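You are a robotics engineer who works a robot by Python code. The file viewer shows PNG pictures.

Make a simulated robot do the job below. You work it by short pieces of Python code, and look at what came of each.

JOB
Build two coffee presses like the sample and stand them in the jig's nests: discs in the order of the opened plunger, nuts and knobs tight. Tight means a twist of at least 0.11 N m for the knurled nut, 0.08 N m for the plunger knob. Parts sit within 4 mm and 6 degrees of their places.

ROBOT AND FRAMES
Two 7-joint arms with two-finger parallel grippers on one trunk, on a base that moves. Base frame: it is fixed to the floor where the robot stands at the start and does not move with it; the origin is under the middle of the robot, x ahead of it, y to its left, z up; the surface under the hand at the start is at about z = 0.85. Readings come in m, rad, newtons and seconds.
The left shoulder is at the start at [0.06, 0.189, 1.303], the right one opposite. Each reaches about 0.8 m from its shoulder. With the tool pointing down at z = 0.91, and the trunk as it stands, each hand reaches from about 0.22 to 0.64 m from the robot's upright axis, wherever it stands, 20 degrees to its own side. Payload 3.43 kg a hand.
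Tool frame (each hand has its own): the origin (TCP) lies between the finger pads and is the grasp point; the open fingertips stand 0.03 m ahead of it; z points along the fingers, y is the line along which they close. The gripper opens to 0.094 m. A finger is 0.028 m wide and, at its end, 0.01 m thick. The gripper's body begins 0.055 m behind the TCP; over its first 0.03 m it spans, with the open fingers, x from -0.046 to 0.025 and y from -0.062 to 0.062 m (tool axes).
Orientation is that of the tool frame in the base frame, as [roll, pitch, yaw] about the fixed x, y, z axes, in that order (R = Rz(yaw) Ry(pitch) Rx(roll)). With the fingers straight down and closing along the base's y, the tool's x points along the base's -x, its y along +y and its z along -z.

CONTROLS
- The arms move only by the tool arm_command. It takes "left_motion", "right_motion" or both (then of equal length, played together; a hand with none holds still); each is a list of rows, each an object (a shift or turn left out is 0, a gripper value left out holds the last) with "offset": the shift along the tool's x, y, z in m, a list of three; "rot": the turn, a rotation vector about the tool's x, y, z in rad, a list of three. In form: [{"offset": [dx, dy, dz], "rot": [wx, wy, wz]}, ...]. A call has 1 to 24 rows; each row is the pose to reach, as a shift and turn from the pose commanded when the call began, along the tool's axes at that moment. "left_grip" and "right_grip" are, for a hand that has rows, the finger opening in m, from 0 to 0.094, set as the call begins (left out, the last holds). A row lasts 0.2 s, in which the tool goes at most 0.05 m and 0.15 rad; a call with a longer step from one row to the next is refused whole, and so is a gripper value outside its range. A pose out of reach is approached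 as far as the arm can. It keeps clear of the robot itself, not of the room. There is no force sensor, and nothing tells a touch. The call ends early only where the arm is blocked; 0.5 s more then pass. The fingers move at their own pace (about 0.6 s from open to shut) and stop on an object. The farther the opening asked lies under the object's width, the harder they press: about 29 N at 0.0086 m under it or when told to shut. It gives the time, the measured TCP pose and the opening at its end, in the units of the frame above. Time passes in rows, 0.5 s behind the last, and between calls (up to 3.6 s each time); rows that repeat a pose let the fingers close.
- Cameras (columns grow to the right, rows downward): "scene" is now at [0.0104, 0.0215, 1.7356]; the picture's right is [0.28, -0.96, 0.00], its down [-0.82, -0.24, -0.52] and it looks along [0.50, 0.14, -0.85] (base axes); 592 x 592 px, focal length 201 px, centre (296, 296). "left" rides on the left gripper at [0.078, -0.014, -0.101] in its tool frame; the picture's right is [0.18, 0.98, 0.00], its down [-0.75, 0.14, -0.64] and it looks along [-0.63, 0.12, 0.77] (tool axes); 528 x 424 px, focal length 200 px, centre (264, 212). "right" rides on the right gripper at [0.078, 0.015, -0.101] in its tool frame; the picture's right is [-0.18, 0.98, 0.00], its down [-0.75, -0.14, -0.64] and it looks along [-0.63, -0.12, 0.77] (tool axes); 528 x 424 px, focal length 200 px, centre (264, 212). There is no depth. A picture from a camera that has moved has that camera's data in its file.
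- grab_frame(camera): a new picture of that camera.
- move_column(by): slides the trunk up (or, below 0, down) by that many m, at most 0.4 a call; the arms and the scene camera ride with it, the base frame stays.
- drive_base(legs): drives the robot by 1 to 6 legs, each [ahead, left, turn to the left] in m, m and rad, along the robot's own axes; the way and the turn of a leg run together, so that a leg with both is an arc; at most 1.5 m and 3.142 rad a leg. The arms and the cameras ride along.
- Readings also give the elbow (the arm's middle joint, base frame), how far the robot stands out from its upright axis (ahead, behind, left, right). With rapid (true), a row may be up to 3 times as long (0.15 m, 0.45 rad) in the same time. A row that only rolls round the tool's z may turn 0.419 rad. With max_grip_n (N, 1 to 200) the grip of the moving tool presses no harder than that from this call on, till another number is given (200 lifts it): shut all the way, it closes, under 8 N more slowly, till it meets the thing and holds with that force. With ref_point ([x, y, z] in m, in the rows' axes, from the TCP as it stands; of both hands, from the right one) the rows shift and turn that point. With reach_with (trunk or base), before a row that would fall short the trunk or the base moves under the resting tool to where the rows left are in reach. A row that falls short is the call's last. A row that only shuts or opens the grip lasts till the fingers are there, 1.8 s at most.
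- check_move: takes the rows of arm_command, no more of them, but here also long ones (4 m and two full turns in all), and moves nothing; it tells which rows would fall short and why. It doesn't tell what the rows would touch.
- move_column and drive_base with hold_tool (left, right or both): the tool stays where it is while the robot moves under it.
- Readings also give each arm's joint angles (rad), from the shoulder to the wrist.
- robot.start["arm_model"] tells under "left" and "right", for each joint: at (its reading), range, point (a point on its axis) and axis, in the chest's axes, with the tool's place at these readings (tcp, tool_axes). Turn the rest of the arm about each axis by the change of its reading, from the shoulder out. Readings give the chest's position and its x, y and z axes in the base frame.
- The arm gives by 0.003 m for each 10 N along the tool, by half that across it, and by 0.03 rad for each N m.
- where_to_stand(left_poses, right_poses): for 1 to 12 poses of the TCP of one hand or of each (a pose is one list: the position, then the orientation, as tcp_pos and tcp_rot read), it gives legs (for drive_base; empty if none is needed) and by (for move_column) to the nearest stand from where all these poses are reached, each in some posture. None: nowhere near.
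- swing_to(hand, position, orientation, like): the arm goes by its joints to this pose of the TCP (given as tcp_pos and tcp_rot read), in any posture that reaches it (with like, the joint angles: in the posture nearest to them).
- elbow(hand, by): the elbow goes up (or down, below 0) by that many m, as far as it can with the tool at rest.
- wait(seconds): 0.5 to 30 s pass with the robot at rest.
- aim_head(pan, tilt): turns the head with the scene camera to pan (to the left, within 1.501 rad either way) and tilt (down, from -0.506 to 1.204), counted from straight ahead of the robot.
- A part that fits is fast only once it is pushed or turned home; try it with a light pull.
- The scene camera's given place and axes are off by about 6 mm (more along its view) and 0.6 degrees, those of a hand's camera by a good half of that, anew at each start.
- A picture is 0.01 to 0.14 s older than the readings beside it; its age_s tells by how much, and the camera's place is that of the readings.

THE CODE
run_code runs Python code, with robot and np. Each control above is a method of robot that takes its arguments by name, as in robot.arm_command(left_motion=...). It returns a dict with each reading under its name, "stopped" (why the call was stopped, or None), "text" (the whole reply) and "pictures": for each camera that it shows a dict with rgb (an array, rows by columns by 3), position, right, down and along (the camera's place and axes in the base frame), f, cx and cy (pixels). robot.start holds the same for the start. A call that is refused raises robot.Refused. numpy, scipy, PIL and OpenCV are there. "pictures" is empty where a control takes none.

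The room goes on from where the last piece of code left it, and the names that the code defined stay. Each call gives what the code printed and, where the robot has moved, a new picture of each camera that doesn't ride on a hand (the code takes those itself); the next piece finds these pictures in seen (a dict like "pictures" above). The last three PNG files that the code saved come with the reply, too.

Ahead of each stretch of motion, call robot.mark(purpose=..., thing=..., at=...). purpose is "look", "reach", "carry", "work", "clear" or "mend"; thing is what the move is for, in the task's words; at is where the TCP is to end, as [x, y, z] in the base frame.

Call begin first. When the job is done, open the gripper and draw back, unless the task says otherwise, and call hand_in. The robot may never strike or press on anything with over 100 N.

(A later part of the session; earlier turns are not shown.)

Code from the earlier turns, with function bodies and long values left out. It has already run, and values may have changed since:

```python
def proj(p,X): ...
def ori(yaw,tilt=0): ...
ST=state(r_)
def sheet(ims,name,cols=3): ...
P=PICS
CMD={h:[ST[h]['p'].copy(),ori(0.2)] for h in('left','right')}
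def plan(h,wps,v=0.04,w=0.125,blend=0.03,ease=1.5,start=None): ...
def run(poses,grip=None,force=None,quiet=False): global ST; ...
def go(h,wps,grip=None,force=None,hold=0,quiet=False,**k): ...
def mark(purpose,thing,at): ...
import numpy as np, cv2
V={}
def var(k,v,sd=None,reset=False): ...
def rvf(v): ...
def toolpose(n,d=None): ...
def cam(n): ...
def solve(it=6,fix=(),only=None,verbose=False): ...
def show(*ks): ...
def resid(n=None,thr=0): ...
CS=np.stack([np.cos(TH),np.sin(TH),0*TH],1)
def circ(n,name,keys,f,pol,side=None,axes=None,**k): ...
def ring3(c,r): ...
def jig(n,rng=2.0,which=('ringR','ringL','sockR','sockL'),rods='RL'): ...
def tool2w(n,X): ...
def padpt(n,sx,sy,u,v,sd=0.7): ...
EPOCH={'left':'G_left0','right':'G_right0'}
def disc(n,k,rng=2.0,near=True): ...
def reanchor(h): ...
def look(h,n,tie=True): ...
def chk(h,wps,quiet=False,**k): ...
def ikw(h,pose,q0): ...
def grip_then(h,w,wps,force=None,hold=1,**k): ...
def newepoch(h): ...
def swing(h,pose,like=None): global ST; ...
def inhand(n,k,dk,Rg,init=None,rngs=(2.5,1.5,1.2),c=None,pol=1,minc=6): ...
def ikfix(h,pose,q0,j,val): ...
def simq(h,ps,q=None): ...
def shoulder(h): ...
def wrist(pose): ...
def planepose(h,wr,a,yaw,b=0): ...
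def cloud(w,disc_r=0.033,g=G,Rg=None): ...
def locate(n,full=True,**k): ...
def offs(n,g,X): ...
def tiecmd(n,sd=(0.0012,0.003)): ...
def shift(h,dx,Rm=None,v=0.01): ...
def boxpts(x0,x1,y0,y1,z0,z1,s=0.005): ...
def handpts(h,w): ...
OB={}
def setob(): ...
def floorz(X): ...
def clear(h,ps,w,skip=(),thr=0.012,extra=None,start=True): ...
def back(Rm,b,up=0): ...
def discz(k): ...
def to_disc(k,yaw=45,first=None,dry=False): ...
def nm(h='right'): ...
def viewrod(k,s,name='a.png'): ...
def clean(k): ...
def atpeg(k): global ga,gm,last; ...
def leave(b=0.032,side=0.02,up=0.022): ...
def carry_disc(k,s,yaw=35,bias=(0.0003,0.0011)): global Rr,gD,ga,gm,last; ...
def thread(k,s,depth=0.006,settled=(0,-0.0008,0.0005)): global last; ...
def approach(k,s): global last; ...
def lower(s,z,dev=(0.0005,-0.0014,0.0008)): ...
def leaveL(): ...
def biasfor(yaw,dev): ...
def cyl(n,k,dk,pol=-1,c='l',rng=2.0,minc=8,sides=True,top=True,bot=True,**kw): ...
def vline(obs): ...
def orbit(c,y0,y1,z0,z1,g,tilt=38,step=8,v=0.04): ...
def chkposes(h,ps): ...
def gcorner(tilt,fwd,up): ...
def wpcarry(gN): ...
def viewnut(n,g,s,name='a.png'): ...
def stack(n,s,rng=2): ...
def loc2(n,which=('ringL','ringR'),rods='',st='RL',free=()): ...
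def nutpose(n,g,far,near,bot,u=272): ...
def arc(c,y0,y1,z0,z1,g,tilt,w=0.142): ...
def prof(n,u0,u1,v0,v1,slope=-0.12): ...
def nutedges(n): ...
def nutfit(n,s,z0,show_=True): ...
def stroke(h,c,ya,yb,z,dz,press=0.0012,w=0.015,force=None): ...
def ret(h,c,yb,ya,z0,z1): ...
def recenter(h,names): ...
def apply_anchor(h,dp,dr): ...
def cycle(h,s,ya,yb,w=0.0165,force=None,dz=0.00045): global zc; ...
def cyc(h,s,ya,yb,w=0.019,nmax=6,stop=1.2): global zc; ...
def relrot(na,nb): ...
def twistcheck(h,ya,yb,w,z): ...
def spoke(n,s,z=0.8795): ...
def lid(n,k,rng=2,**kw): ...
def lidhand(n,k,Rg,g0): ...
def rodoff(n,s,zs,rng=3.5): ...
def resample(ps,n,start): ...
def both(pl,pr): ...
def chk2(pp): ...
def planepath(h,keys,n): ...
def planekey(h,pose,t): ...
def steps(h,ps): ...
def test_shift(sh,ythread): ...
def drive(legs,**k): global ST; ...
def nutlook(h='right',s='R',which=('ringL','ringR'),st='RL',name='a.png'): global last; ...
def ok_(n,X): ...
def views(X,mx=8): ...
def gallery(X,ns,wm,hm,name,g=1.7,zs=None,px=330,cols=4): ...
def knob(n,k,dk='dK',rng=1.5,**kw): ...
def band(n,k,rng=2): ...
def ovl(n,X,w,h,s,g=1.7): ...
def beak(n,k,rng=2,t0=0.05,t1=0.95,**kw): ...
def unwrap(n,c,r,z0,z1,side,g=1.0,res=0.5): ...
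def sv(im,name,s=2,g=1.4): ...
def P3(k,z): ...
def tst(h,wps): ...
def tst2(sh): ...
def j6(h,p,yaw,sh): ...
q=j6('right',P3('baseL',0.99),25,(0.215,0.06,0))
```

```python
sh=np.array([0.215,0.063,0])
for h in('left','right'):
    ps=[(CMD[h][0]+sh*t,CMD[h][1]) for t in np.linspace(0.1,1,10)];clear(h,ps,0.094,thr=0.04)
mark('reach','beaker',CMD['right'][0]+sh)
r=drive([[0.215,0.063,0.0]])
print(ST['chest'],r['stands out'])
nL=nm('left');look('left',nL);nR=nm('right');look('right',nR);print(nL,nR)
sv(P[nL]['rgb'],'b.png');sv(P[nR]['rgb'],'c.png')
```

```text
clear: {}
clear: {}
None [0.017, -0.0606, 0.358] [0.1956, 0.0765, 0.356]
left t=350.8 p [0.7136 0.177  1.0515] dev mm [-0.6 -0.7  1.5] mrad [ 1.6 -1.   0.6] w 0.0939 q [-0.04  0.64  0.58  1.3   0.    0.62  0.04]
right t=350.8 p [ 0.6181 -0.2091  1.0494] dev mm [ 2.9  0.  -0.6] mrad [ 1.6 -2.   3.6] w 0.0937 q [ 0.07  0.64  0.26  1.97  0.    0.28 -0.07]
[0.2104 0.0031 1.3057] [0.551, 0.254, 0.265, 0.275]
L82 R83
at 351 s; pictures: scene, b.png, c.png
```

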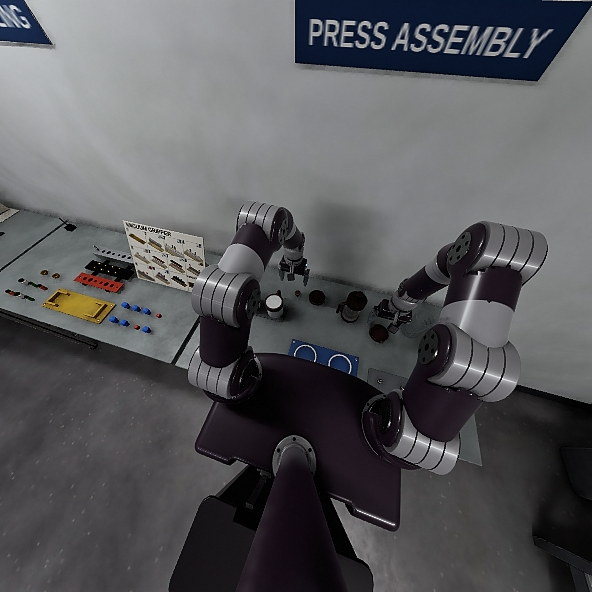

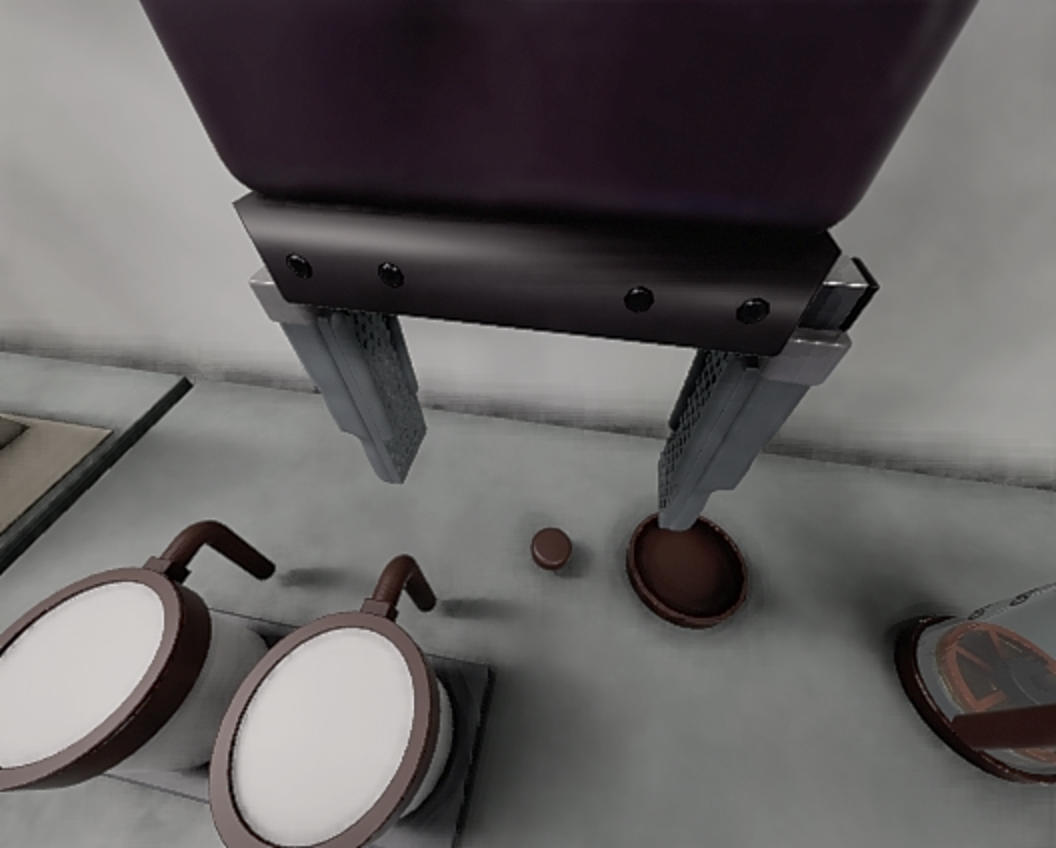

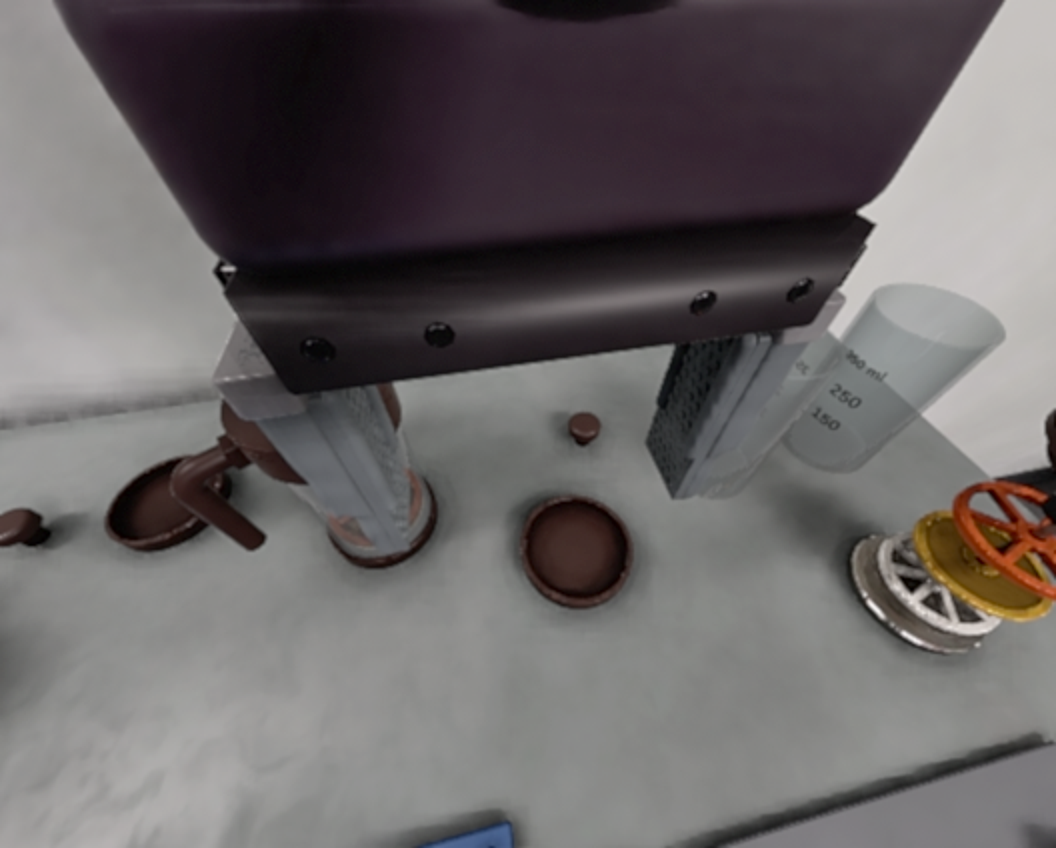

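```python
old={k:V[k].copy() for k in ['baseL','baseR','knobL','knobR','band1','band2','bk1','bk2','dB','dH','dBk','dK']}
for rng in (4,2.5,1.5):
    cyl('L82','baseL','dB',rng=rng);knob('L82','knobL',rng=min(rng,2.5));band('L82','band1',rng);band('L82','band2',rng)
    cyl('R83','baseR','dB',rng=rng);cyl('R83','baseL','dB',rng=rng);knob('R83','knobR',rng=min(rng,2.5));beak('R83','bk2',rng)
    solve(4,only=['d_L82','d_R83',EPOCH['left'],EPOCH['right']])
resid('L82');resid('R83');show('d_L82','d_R83',EPOCH['left'],EPOCH['right'])
for n in('L82','R83'): offs(n,np.zeros(3),np.zeros(3))
sheet([ovl('L82',P3('band1',0.95),130,110,4),ovl('L82',[0.755,0.11,0.865],130,110,4),ovl('R83',P3('baseR',0.865),130,110,4),ovl('R83',P3('bk2',0.93),130,110,4)],'a.png',2)
```

```text
('L82', 'cmd', 'c') 6 rms 0.15 [-0.1 -0.2 -0.  -0.  -0.3  0.1]
('L82', 'baseLt', 'e') 25 rms 0.72 
('L82', 'baseLb', 'e') 29 rms 0.86 
('L82', 'baseLs1', 'e') 40 rms 1.32 
('L82', 'baseLs-1', 'e') 25 rms 0.43 
('L82', 'knobLc1', 'e') 40 rms 1.84 
('L82', 'knobLc-1', 'e') 40 rms 0.36 
('L82', 'knobLs1', 'e') 40 rms 1.78 
('L82', 'knobLt', 'e') 38 rms 1.01 
('L82', 'band1w', 'e') 68 rms 1.42 
('L82', 'band1b', 'e') 18 rms 0.40 
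('L82', 'band1s-1', 'e') 40 rms 1.09 
('L82', 'band2w', 'e') 53 rms 0.98 
('L82', 'band2b', 'e') 31 rms 0.50 
('L82', 'band2s1', 'e') 40 rms 0.66 
('L82', 'band2s-1', 'e') 10 rms 0.85 
('R83', 'cmd', 'c') 6 rms 0.43 [ 0.9 -0.  -0.3  0.  -0.4  0.3]
('R83', 'baseRt', 'e') 27 rms 1.42 
('R83', 'baseRb', 'e') 27 rms 1.11 
('R83', 'baseRs1', 'e') 37 rms 3.01 
('R83', 'baseRs-1', 'e') 40 rms 1.01 
('R83', 'baseLt', 'e') 31 rms 0.40 
('R83', 'baseLb', 'e') 25 rms 0.72 
('R83', 'baseLs1', 'e') 40 rms 0.24 
('R83', 'knobRc1', 'e') 40 rms 1.57 
('R83', 'knobRc-1', 'e') 40 rms 0.06 
('R83', 'knobRs1', 'e') 11 rms 1.59 
('R83', 'knobRs-1', 'e') 27 rms 4.61 
('R83', 'knobRt', 'e') 36 rms 0.66 
('R83', 'bk2s-1', 'e') 40 rms 1.02 
d_L82 [-0.1  0.4 -0.1 -0.8 -1.2 -0.2] +- [0.2 0.1 0.1 0.8 1.1 0.5]
d_R83 [ 0.7  0.6 -0.7 -0.5 -0.8 -0.5] +- [0.2 0.3 0.3 0.9 1.2 0.5]
G_left6 [-0.3 -0.6 -0.   0.2 -1.6  0.1] +- [1.1 1.2 1.2 2.4 2.4 2.2]
G_right7 [ 2.4 -0.1 -1.1  0.8 -0.3  2.9] +- [1.1 1.1 1.2 2.4 2.5 2.3]
part-target mm [ 713.72  176.94 1050.49]  true-cmd mm [-0.54 -0.79  0.49] mrad [ 0.1 -2.4  0.5]
part-target mm [ 619.09 -208.68 1048.43]  true-cmd mm [ 3.9   0.42 -1.57] mrad [ 0.9 -1.6  3.7]
at 351 s; pictures: a.png
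```

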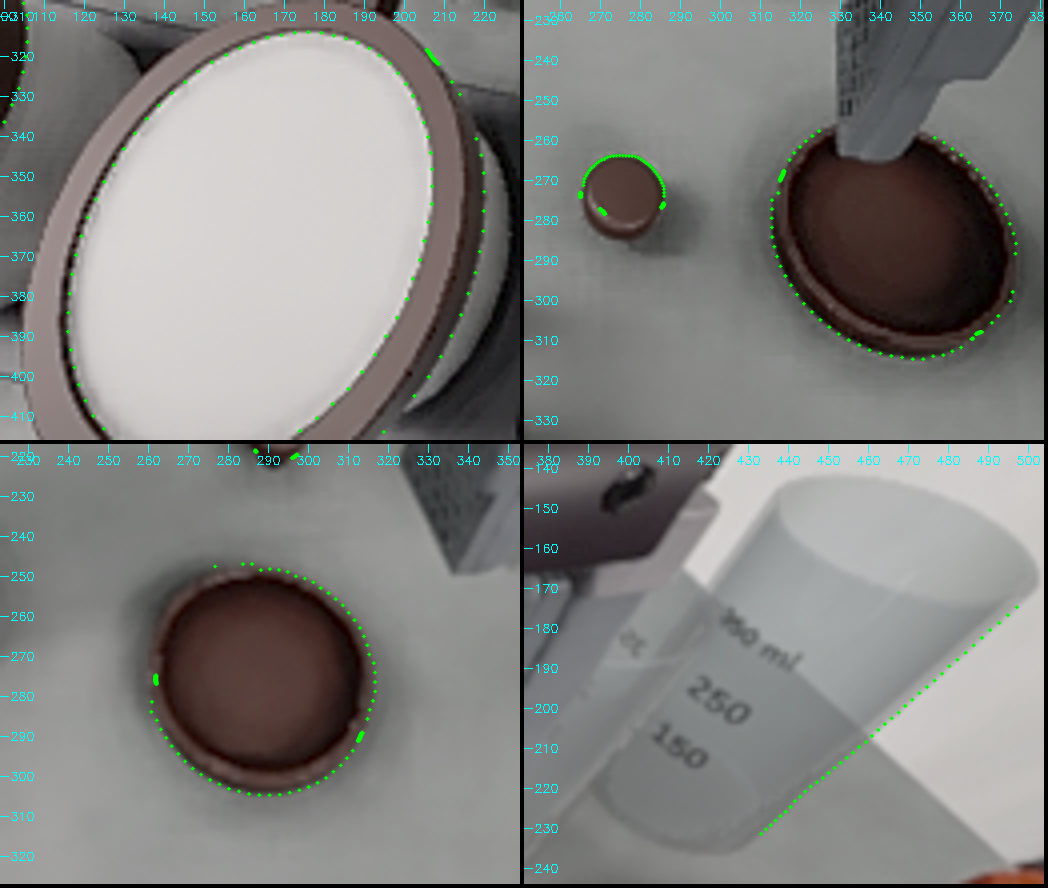

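```python
reanchor('left');reanchor('right')
pr=plan('right',[(P3('bk1',1.04),ori(-40))],v=0.035)
pl=plan('left',[(P3('band1',1.005),ori(-45))],v=0.03)
pp=both(pl,pr);clear('right',pp['right'],0.094,thr=0.03);clear('left',pp['left'],0.094,thr=0.03)
clear('right',[(P3('bk1',0.971),ori(-40))],0.094,thr=0.03,start=False)
if chk2(pp):
    mark('reach','beaker',P3('bk1',0.971));run(pp)
    nL=nm('left');look('left',nL);nR=nm('right');look('right',nR);print(nL,nR)
    sv(P[nL]['rgb'],'b.png');sv(P[nR]['rgb'],'c.png')
```

```text
clear: {'finger-bk1': (np.float64(18.9), 6)}
clear: {'finger-band1': (np.float64(23.6), 7)}
clear: {'finger-bk1': (np.float64(8.5), 0), 'finger-bk2': (np.float64(28.1), 0)}
8 every row is in reach
left t=353.6 p [0.6266 0.2424 1.0056] dev mm [-0.4 -2.7  0.6] mrad [-4.  -0.3 -2.2] w 0.0939 q [ 0.15  0.51  0.77  1.53  0.01  0.33 -0.95]
right t=353.6 p [ 0.7141 -0.3863  1.041 ] dev mm [ 0.  -1.6  1. ] mrad [-0.6  1.8  4.5] w 0.0937 q [ 0.42  1.    0.07  1.39 -0.    0.68  0.27]
L84 R85
at 354 s; pictures: scene, b.png, c.png
```

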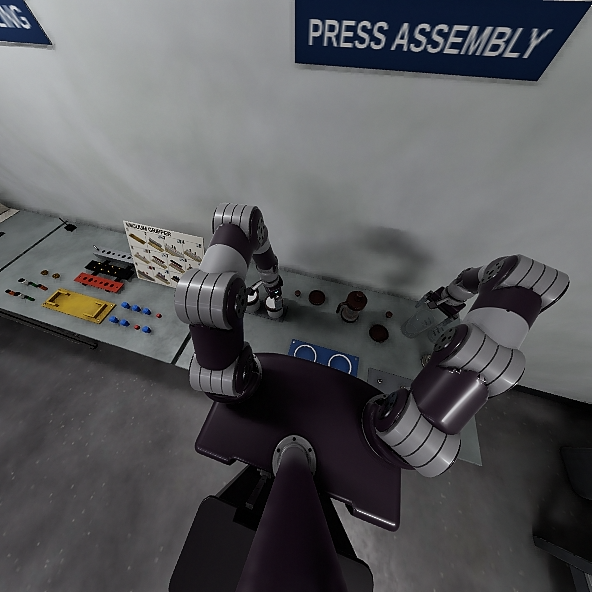

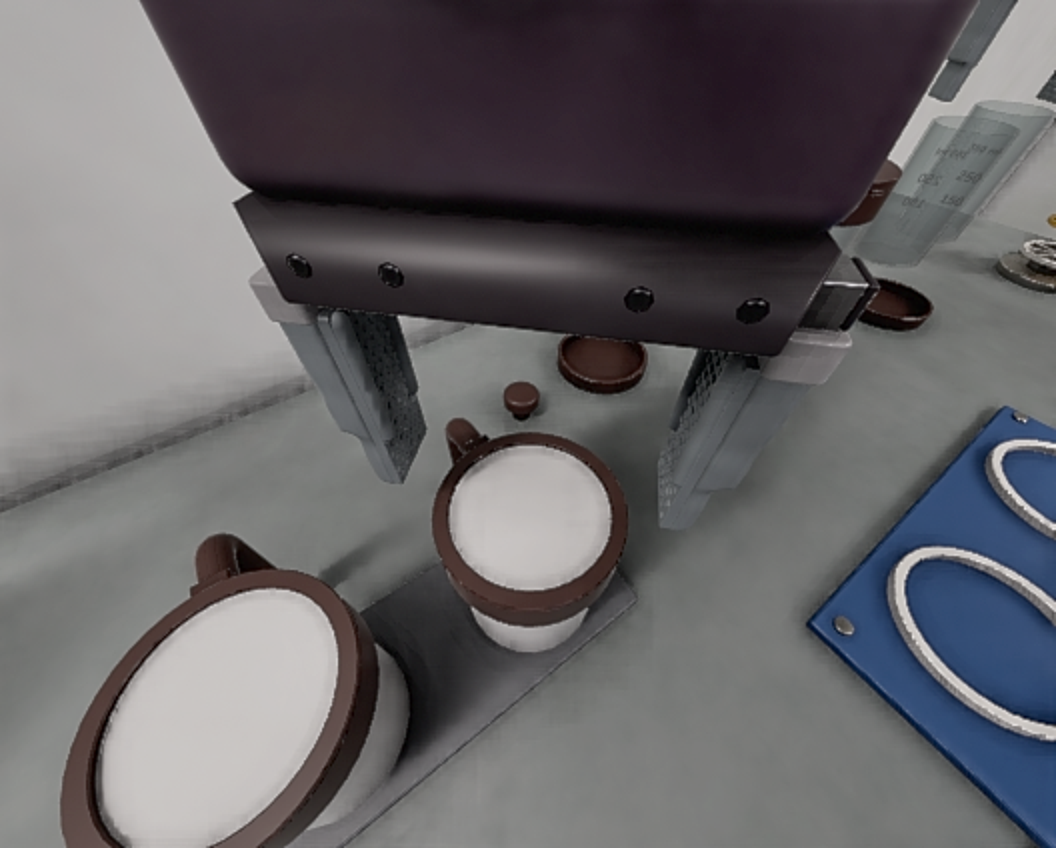

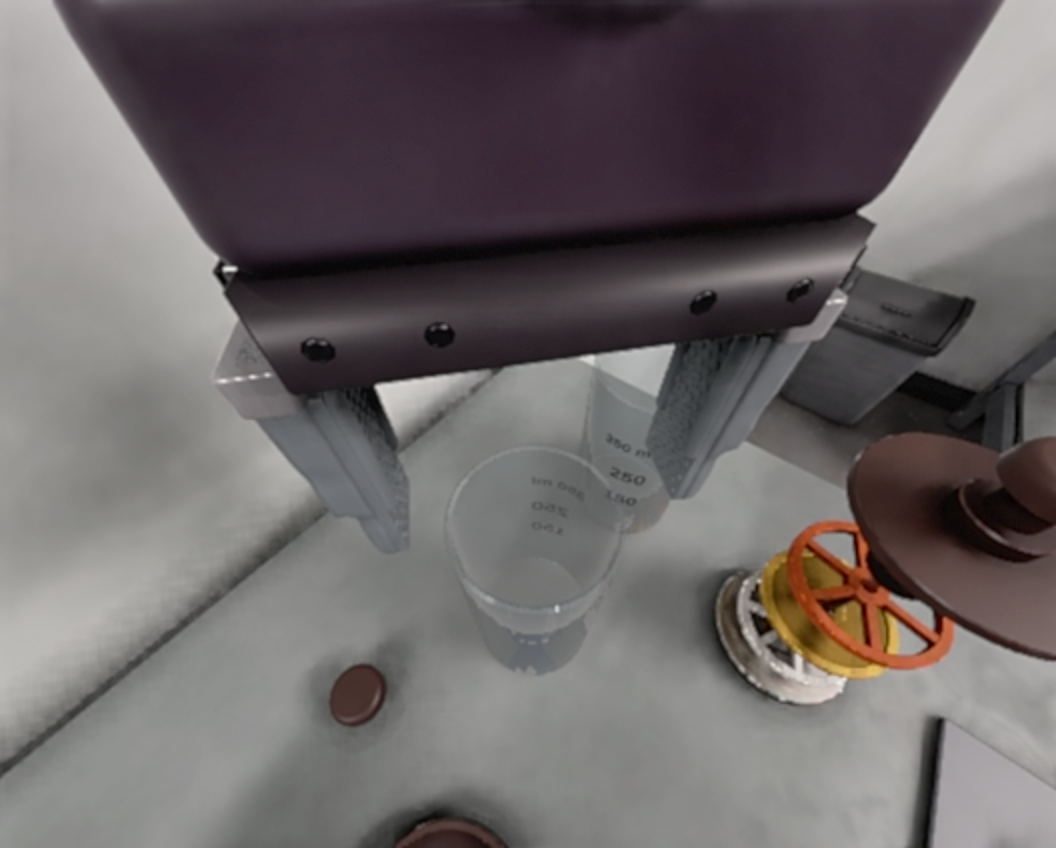

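```python
def drawc(n,items,u,v,w,h,s,g=1.0,con=2.5):
    p=P[n];cm=cam(n);x0,y0=int(u-w/2),int(v-h/2);x0=max(0,x0);y0=max(0,y0)
    im=p['rgb'][y0:y0+h,x0:x0+w].astype(float);m=np.median(im);im=np.clip((im-m)*con+128,0,255).astype(np.uint8)
    im=cv2.resize(im,None,fx=s,fy=s,interpolation=cv2.INTER_CUBIC)
    for c,r,col in items:
        X=np.array(c)+r*CS[::2] if np.ndim(c)==1 else c
        for uv in proj(cm,X): cv2.circle(im,(int((uv[0]-x0)*s),int((uv[1]-y0)*s)),1,col,-1)
    return im
n='R85';u=proj(cam(n),P3('bk1',0.95))
it=[(P3('bk1',0.991),0.0375,(255,0,0)),(P3('bk1',0.851),0.0375,(0,255,0))]
sheet([drawc(n,[],u[0],u[1],120,140,6),drawc(n,it,u[0],u[1],120,140,6)],'a.png',2);print(CS.shape)
```

```text
(72, 3)
at 354 s; pictures: a.png
```

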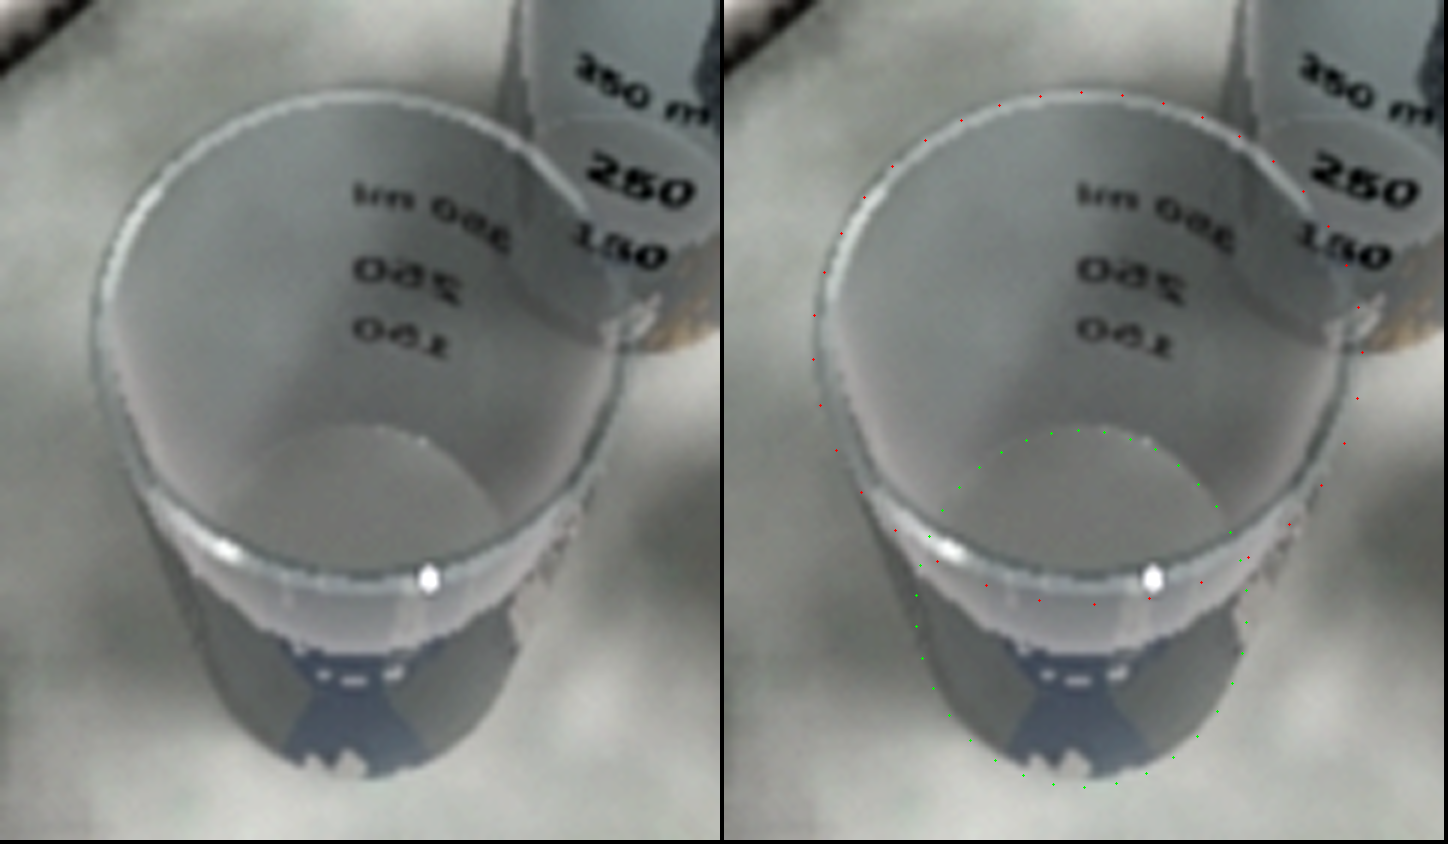

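```python
def beak2(n,k,rng=2,minc=2.5):
    circ(n,k+'t',[k,'dBk'],lambda c,d:([c[0],c[1],d[0]],d[2]),-1,'far',rng=rng,minc=minc)
    circ(n,k+'b',[k,'dBk'],lambda c,d:([c[0],c[1],0.8515],d[2]),-1,'near',rng=rng,minc=minc)
    beak(n,k,rng)
for rng in(3,2,1.5):
    beak2('R85','bk1',rng);knob('R85','knobR',rng=min(rng,2));beak2('R83','bk2',rng)
    band('L84','band1',rng);band('L84','band2',rng);jig('L84',rng,which=('ringL','ringR'),rods='');knob('L84','knobL',rng=min(rng,2));cyl('L84','baseL','dB',rng=rng)
    solve(4,only=['d_R85','d_L84','d_R83','d_L82','bk1','bk2','dBk','band1','band2','dH','knobR','knobL','baseL','baseR','dB',EPOCH['left'],EPOCH['right']])
show('bk1','bk2','dBk','band1','band2','dH','knobR','knobL','baseL','baseR','dB','d_R85','d_L84')
resid('R85');resid('L84')
offs('R85',np.zeros(3),P3('bk1',1.04));offs('L84',np.zeros(3),P3('band1',1.005))
sheet([ovl('R85',P3('bk1',0.95),120,140,5),ovl('R83',P3('bk2',0.93),120,140,5),ovl('L84',P3('band1',0.94),120,140,5)],'a.png',3)
```

```text
bk1 [ 714.2 -384.8] +- [0.2 0.1]
bk2 [ 717.3 -503.2] +- [0.2 0.1]
dBk [991.3 140.   38.2] +- [0.1 2.  0. ]
band1 [627.2 245.2] +- [0.1 0.1]
band2 [626.2 364.9] +- [0.1 0.1]
dH [951.4  23.2  41.7  34.4] +- [0.1 0.2 0.1 0. ]
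knobR [ 760.8 -283.2] +- [0.2 0.1]
knobL [750.7 168.4] +- [0.1 0.1]
baseL [761.5  69.6] +- [0.1 0.1]
baseR [ 657. -248.] +- [0.1 0.1]
dB [865.2  14.8  41.9] +- [0.1 0.1 0. ]
d_R85 [-1.1  0.9  1.   1.3 -1.1 -0.6] +- [0.3 0.2 0.4 1.1 1.  1.2]
d_L84 [ 0.1  0.8  0.   1.2 -0.3  1.2] +- [0.1 0.1 0.2 0.6 0.8 0.4]
('R85', 'cmd', 'c') 6 rms 0.73 [-0.7 -0.7  0.7  0.3  0.5  1.2]
('R85', 'bk1t', 'e') 21 rms 3.88 
('R85', 'bk1b', 'e') 20 rms 0.56 
('R85', 'bk1s1', 'e') 28 rms 0.46 
('R85', 'bk1s-1', 'e') 21 rms 1.18 
('R85', 'knobRc1', 'e') 40 rms 0.86 
('R85', 'knobRc-1', 'e') 40 rms 1.07 
('R85', 'knobRt', 'e') 38 rms 1.48 
('L84', 'cmd', 'c') 6 rms 0.36 [ 0.3 -0.6  0.2 -0.5 -0.2 -0.1]
('L84', 'band1w', 'e') 72 rms 0.71 
('L84', 'band1b', 'e') 15 rms 0.44 
('L84', 'band1s1', 'e') 15 rms 1.58 
('L84', 'band1s-1', 'e') 18 rms 1.95 
('L84', 'band2w', 'e') 61 rms 0.81 
('L84', 'band2b', 'e') 17 rms 0.43 
('L84', 'band2s-1', 'e') 40 rms 0.43 
('L84', 'ringLo', 'e') 47 rms 0.77 
('L84', 'ringLi', 'e') 49 rms 0.47 
('L84', 'ringRo', 'e') 29 rms 0.49 
('L84', 'ringRi', 'e') 27 rms 0.98 
('L84', 'knobLc1', 'e') 40 rms 0.17 
('L84', 'knobLc-1', 'e') 40 rms 1.02 
('L84', 'knobLs1', 'e') 16 rms 1.35 
('L84', 'knobLt', 'e') 36 rms 0.64 
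('L84', 'baseLb', 'e') 32 rms 0.42 
('L84', 'baseLs1', 'e') 18 rms 0.04 
('L84', 'baseLs-1', 'e') 36 rms 0.67 
part-target mm [-0.91 -1.02  1.95]  true-cmd mm [-0.7  -1.06  1.95] mrad [-0.3  1.   4.5]
part-target mm [ 0.67 -1.58  0.41]  true-cmd mm [ 0.84 -1.53  0.41] mrad [-1.8 -1.  -0.5]
at 354 s; pictures: a.png
```

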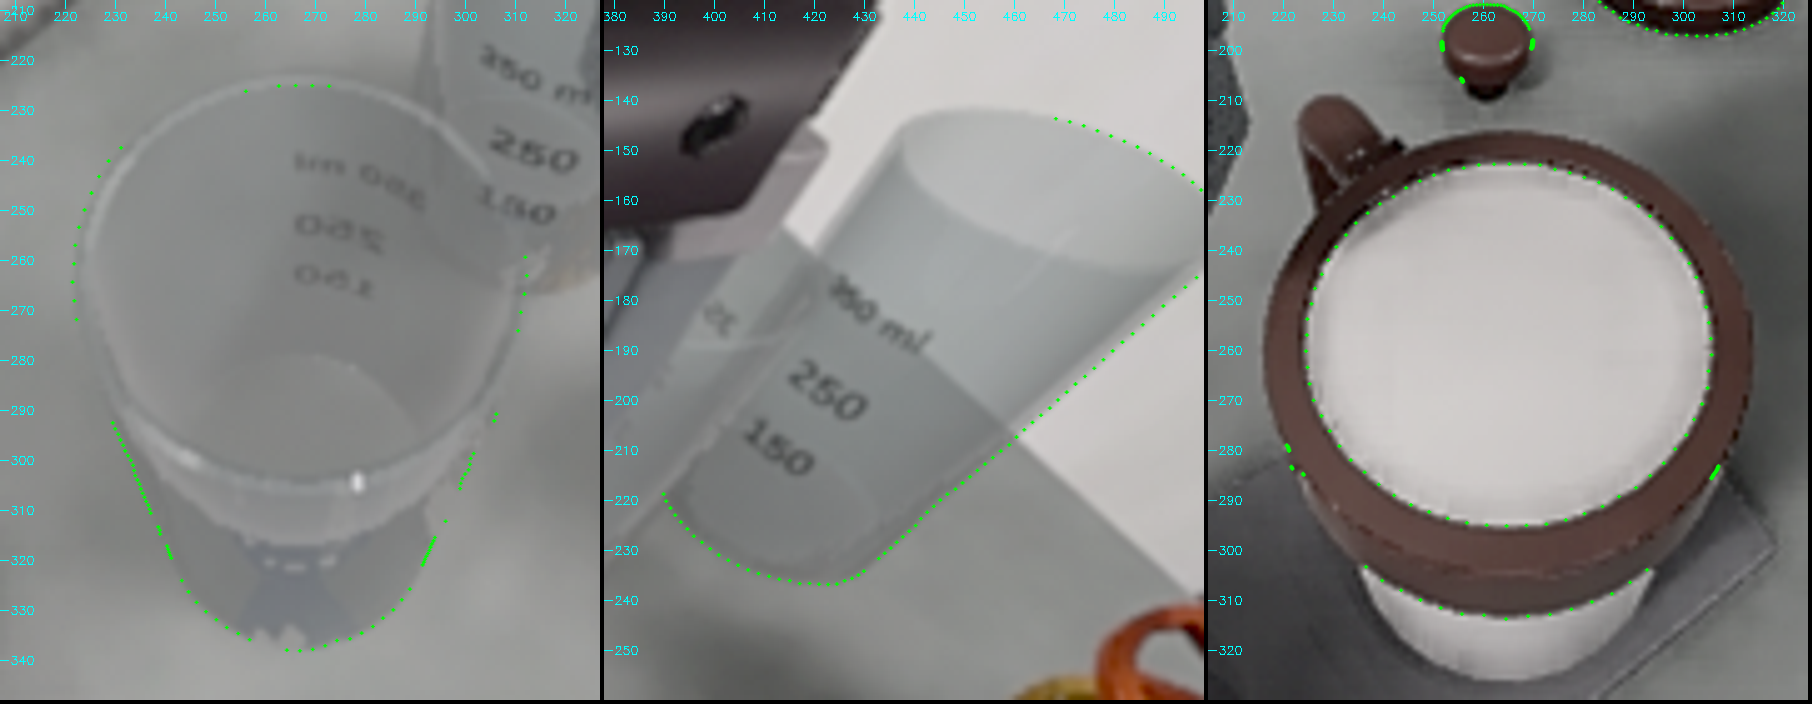

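```python
tgt=P3('bk1',0.970)+[0.0005,0.001,0]
mark('reach','beaker',tgt)
go('right',[(tgt,ori(-40))],v=0.025)
n=nm();look('right',n);print(n)
for rng in(3,2,1.5):
    beak2(n,'bk1',rng);knob(n,'knobR',rng=min(rng,2));cyl(n,'baseR','dB',rng=rng);solve(4,only=['d_'+n])
d=offs(n,np.zeros(3),P3('bk1',0.971));print('in tool axes',np.round(ori(-40).T@d*1e3,1))
sv(P[n]['rgb'],'c.png')
```

```text
right t=354.9 p [ 0.7151 -0.3837  0.9702] dev mm [0.4 0.1 0.2] mrad [-1.3  2.4  4.5] w 0.0937 q [ 0.42  1.16  0.11  1.28 -0.    0.59  0.28]
R86
part-target mm [-0.44  1.56 -0.34]  true-cmd mm [-0.94  0.56  0.66] mrad [-1.7  3.   3.3]
in tool axes [1.3 0.9 0.3]
at 355 s; pictures: scene, c.png
```

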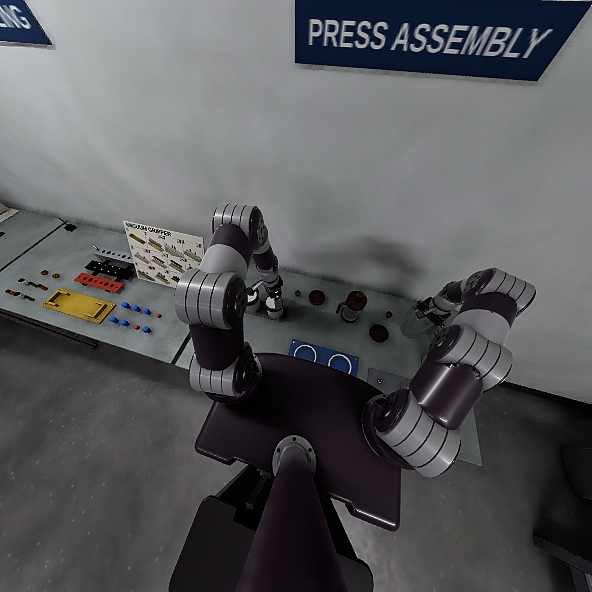

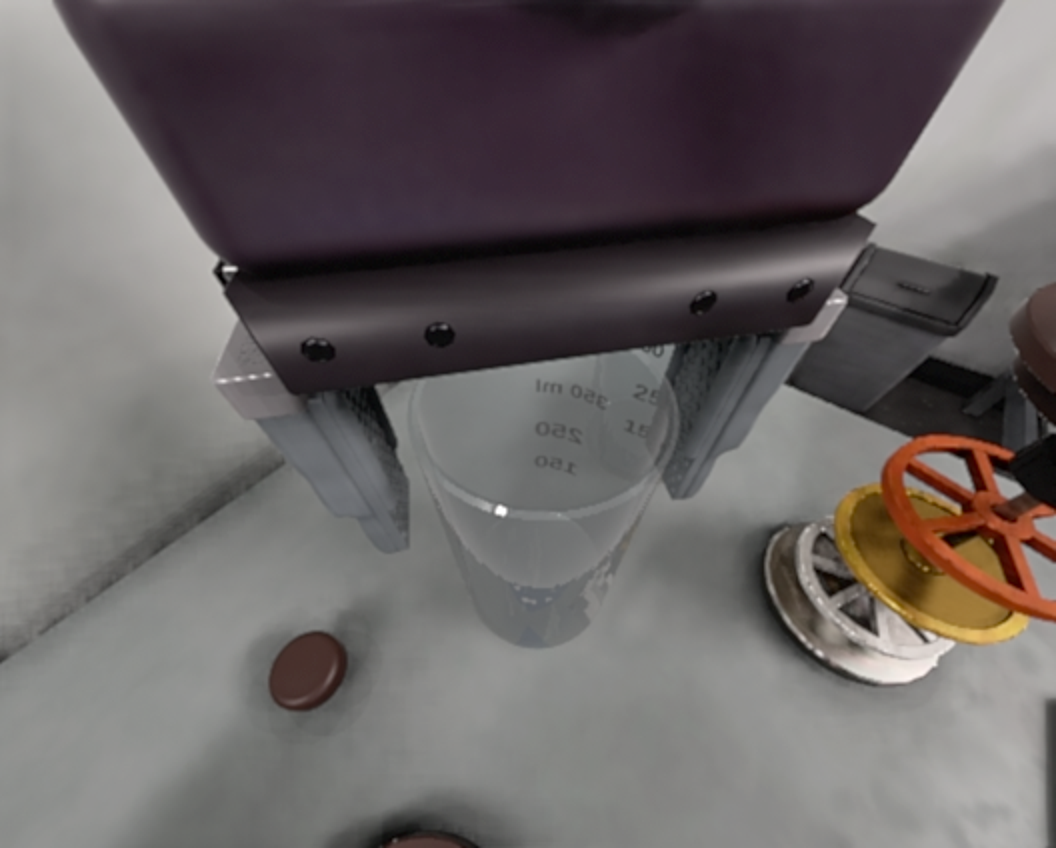

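```python
def cylpts(r,z0,z1,c=(0,0)): return np.concatenate([CS[::3]*r+[c[0],c[1],z] for z in np.linspace(z0,z1,max(2,int(abs(z1-z0)/0.01)+1))]+[CS[::6]*rr+[c[0],c[1],z1] for rr in(r/3,2*r/3)])
LB=cylpts(0.0385,-0.021,0.120)
OB.pop('bk1',None)
p0=CMD['right'][0]
wps=[(p0+[0,0,0.033],ori(-40),0.02),([0.615,-0.24,1.003],ori(-18)),([0.58,-0.04,1.003],ori(5)),([0.66,0.066,1.0],ori(20)),(P3('baseL',0.995),ori(28),0.025)]
ps=plan('right',wps,v=0.04,blend=0.05);print(len(ps))
clear('right',ps[2:],0.076,thr=0.03,extra=LB,start=False);ok=chk('right',wps,v=0.04,blend=0.05)
if ok:
    mark('reach','beaker',p0);grip_then('right',0.0675,[],force=200)
    n=nm();look('right',n);print(n);sv(P[n]['rgb'],'c.png')
```

```text
20
clear: {'load-baseR': (np.float64(18.0), 1), 'finger-sampleH': (np.float64(16.1), 10), 'load-floor': (np.float64(24.0), 16), 'load-baseL': (np.float64(10.0), 16)}
20 rows: every row is in reach
right t=355.4 p [ 0.7143 -0.3839  0.9707] dev mm [-0.4 -0.2  0.7] mrad [ 1.6 -5.2  4.5] w 0.0772 q [0.42 1.16 0.11 1.3  0.01 0.57 0.27]
R87
at 355 s; pictures: scene, c.png
```

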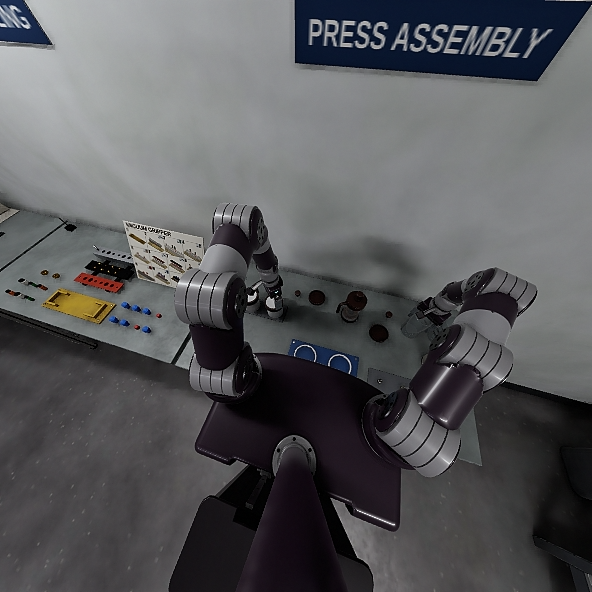

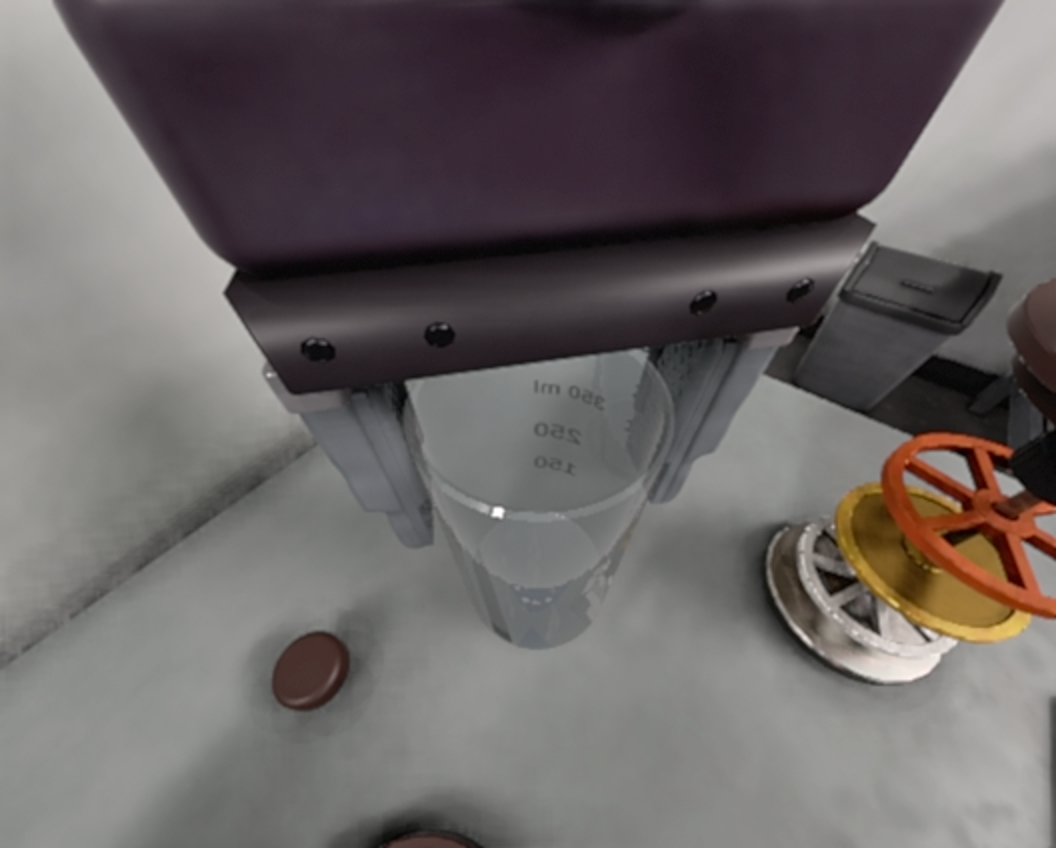

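```python
wps=[(p0+[0,0,0.033],ori(-40),0.018),([0.61,-0.24,1.003],ori(-18)),([0.565,-0.03,1.003],ori(5)),([0.655,0.074,1.0],ori(20)),(P3('baseL',0.994),ori(28),0.025)]
ps=plan('right',wps,v=0.04,blend=0.05)
clear('right',ps[2:],0.076,thr=0.03,extra=LB,start=False);ok=chk('right',wps,v=0.04,blend=0.05)
if ok:
    mark('carry','beaker',wps[-1][0]);go('right',wps,v=0.04,blend=0.05)
    nL=nm('left');look('left',nL);n=nm();look('right',n);print(nL,n);sv(P[n]['rgb'],'c.png');sv(P[nL]['rgb'],'b.png')
```

```text
clear: {'load-baseR': (np.float64(18.0), 1), 'finger-sampleH': (np.float64(28.0), 11), 'load-floor': (np.float64(23.0), 17), 'load-baseL': (np.float64(9.0), 17)}
21 rows: every row is in reach
right t=360.2 p [0.7604 0.0706 0.9947] dev mm [-1.1  1.   0.7] mrad [-2.8 -0.3  0.9] w 0.0772 q [-0.48  1.36 -0.01  0.9  -0.    0.9  -0.01]
L88 R89
at 360 s; pictures: scene, c.png, b.png
```

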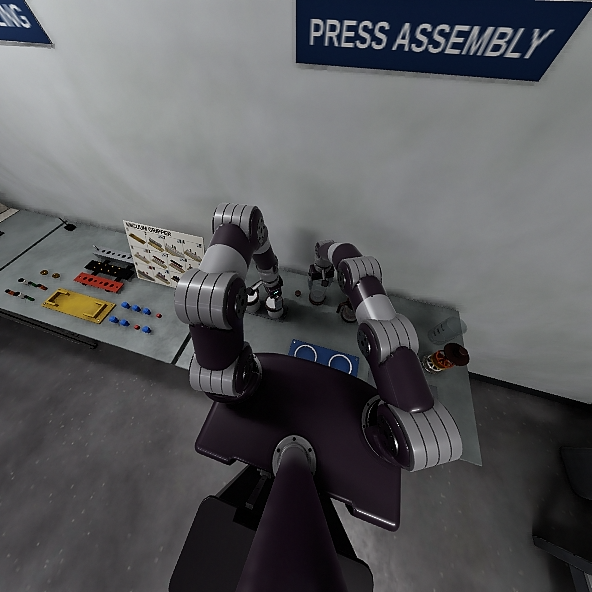

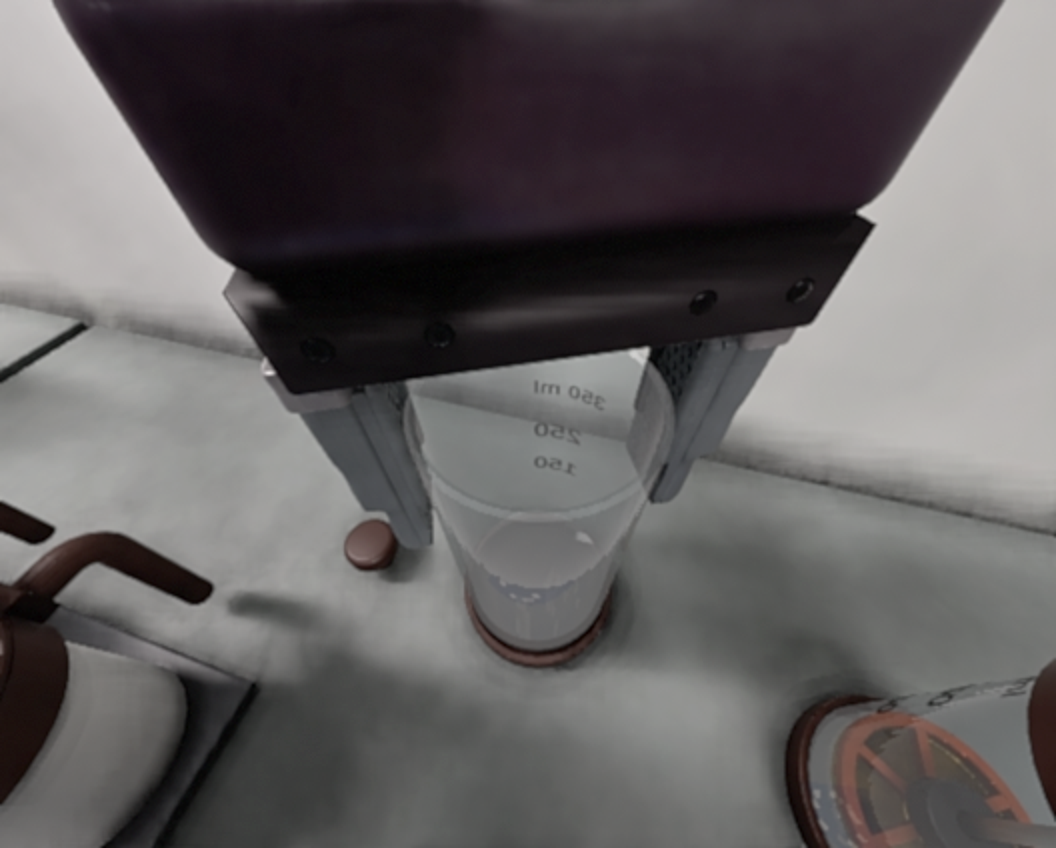

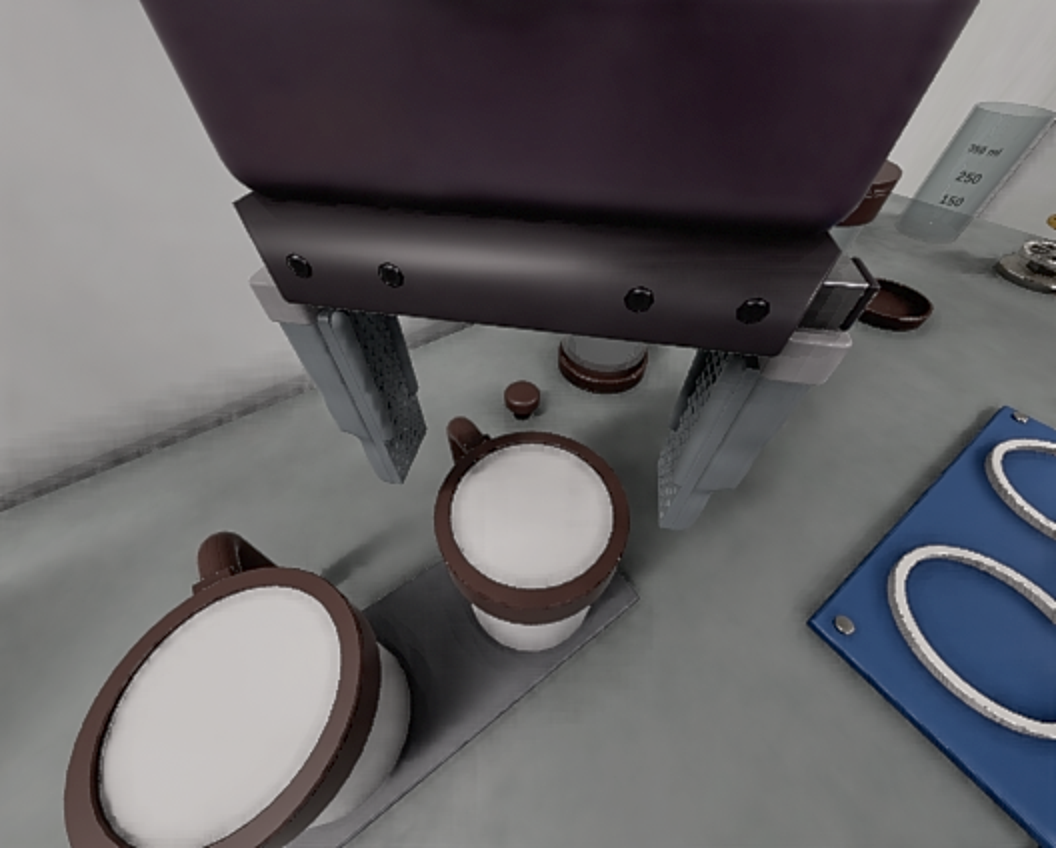

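```python
def bkhand(n,k,g0,polb=1,rngs=(2.5,1.5,1.2),minc=3,R0=0.0382):
    """in-hand beaker: V[k]=[bottom centre xyz in tool frame, tilt about y, tilt about x]"""
    clean(k);var(k,np.r_[g0,0,0],[0.002,0.002,0.0005,0.01,0.005],reset=True);n2=n+'h';P[n2]=dict(P[n]);var('d_'+n2,np.zeros(6),1e-7);t,Rt=toolpose(n2)
    def ax(g): return -(Rt@rvf([g[4],g[3],0]))[:,2]
    def f(g,dz,r):
        A=Rt@rvf([g[4],g[3],0])@ori(0).T;return t+Rt@g[:3]+A[:,2]*dz,r,A
    for rng in rngs:
        circ(n2,'bb',[k],lambda g:f(g,0.0005,R0),polb,'near',rng=rng,minc=minc,mask=False)
        solve(4,only=[k])
    show(k);return V[k].copy()
n='R89'
for rng in(3,2,1.5):
    circ(n,'baseLb',['baseL','dB'],lambda c,d:([c[0],c[1],d[0]-d[1]],d[2]),-1,'near',rng=rng,minc=8);knob(n,'knobL',rng=min(rng,2))
    circ(n,'band1b',['band1','dH'],lambda c,d:([c[0],c[1],d[0]-d[1]],d[2]),-1,'near',rng=rng,minc=10)
    band('L88','band1',rng);band('L88','band2',rng);jig('L88',rng,which=('ringL','ringR'),rods='');knob('L88','knobL',rng=min(rng,2));circ('L88','baseLb',['baseL','dB'],lambda c,d:([c[0],c[1],d[0]-d[1]],d[2]),-1,'near',rng=rng,minc=8)
    solve(4,only=['d_'+n,'d_L88'])
resid(n);show('d_'+n,'d_L88')
ga=bkhand('R87','hb1a',[-0.001,0,0.1195],polb=-1)
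gb=bkhand('R89','hb1b',[-0.001,0,0.1195],polb=1)
d=offs(n,gb[:3],P3('baseL',0.865));t,Rt=toolpose(n);Xb=t+Rt@gb[:3]
u=proj(cam(n),P3('baseL',0.865));uL=proj(cam('L88'),P3('baseL',0.865))
it=[(Xb,0.0382,(255,0,0)),(P3('baseL',0.865),0.0415,(0,255,0)),(P3('baseL',0.851),0.0415,(0,0,255))]
sheet([drawc(n,[],u[0],u[1],90,90,8,con=1.6),drawc(n,it,u[0],u[1],90,90,8,con=1.6),drawc('L88',[],uL[0],uL[1],60,60,12,con=1.6),drawc('L88',it,uL[0],uL[1],60,60,12,con=1.6)],'a.png',2)
```

```text
('R89', 'cmd', 'c') 6 rms 0.46 [-0.5  0.6  0.7 -0.   0.2  0.1]
('R89', 'baseLb', 'e') 13 rms 0.35 
('R89', 'knobLc1', 'e') 40 rms 0.08 
('R89', 'knobLt', 'e') 13 rms 1.30 
('R89', 'band1b', 'e') 14 rms 0.34 
d_R89 [-0.2 -0.6  0.6  0.3  0.1  0.5] +- [0.2 0.3 0.2 1.2 1.1 0.8]
d_L88 [ 0.4  1.  -0.4  3.2 -0.8  0.7] +- [0.1 0.1 0.1 0.4 0.7 0.3]
hb1a [ -1.2  -0.8 119.5   0.   -0.2] +- [0.1 0.2 0.5 9.9 5. ]
hb1b [ -2.   -1.1 119.6  -2.8   0.3] +- [0.1 0.2 0.5 9.9 5. ]
part-target mm [ 1.35  0.36 10.84]  true-cmd mm [-0.92  0.41  1.49] mrad [-1.2  0.1  1.2]
at 360 s; pictures: a.png
```

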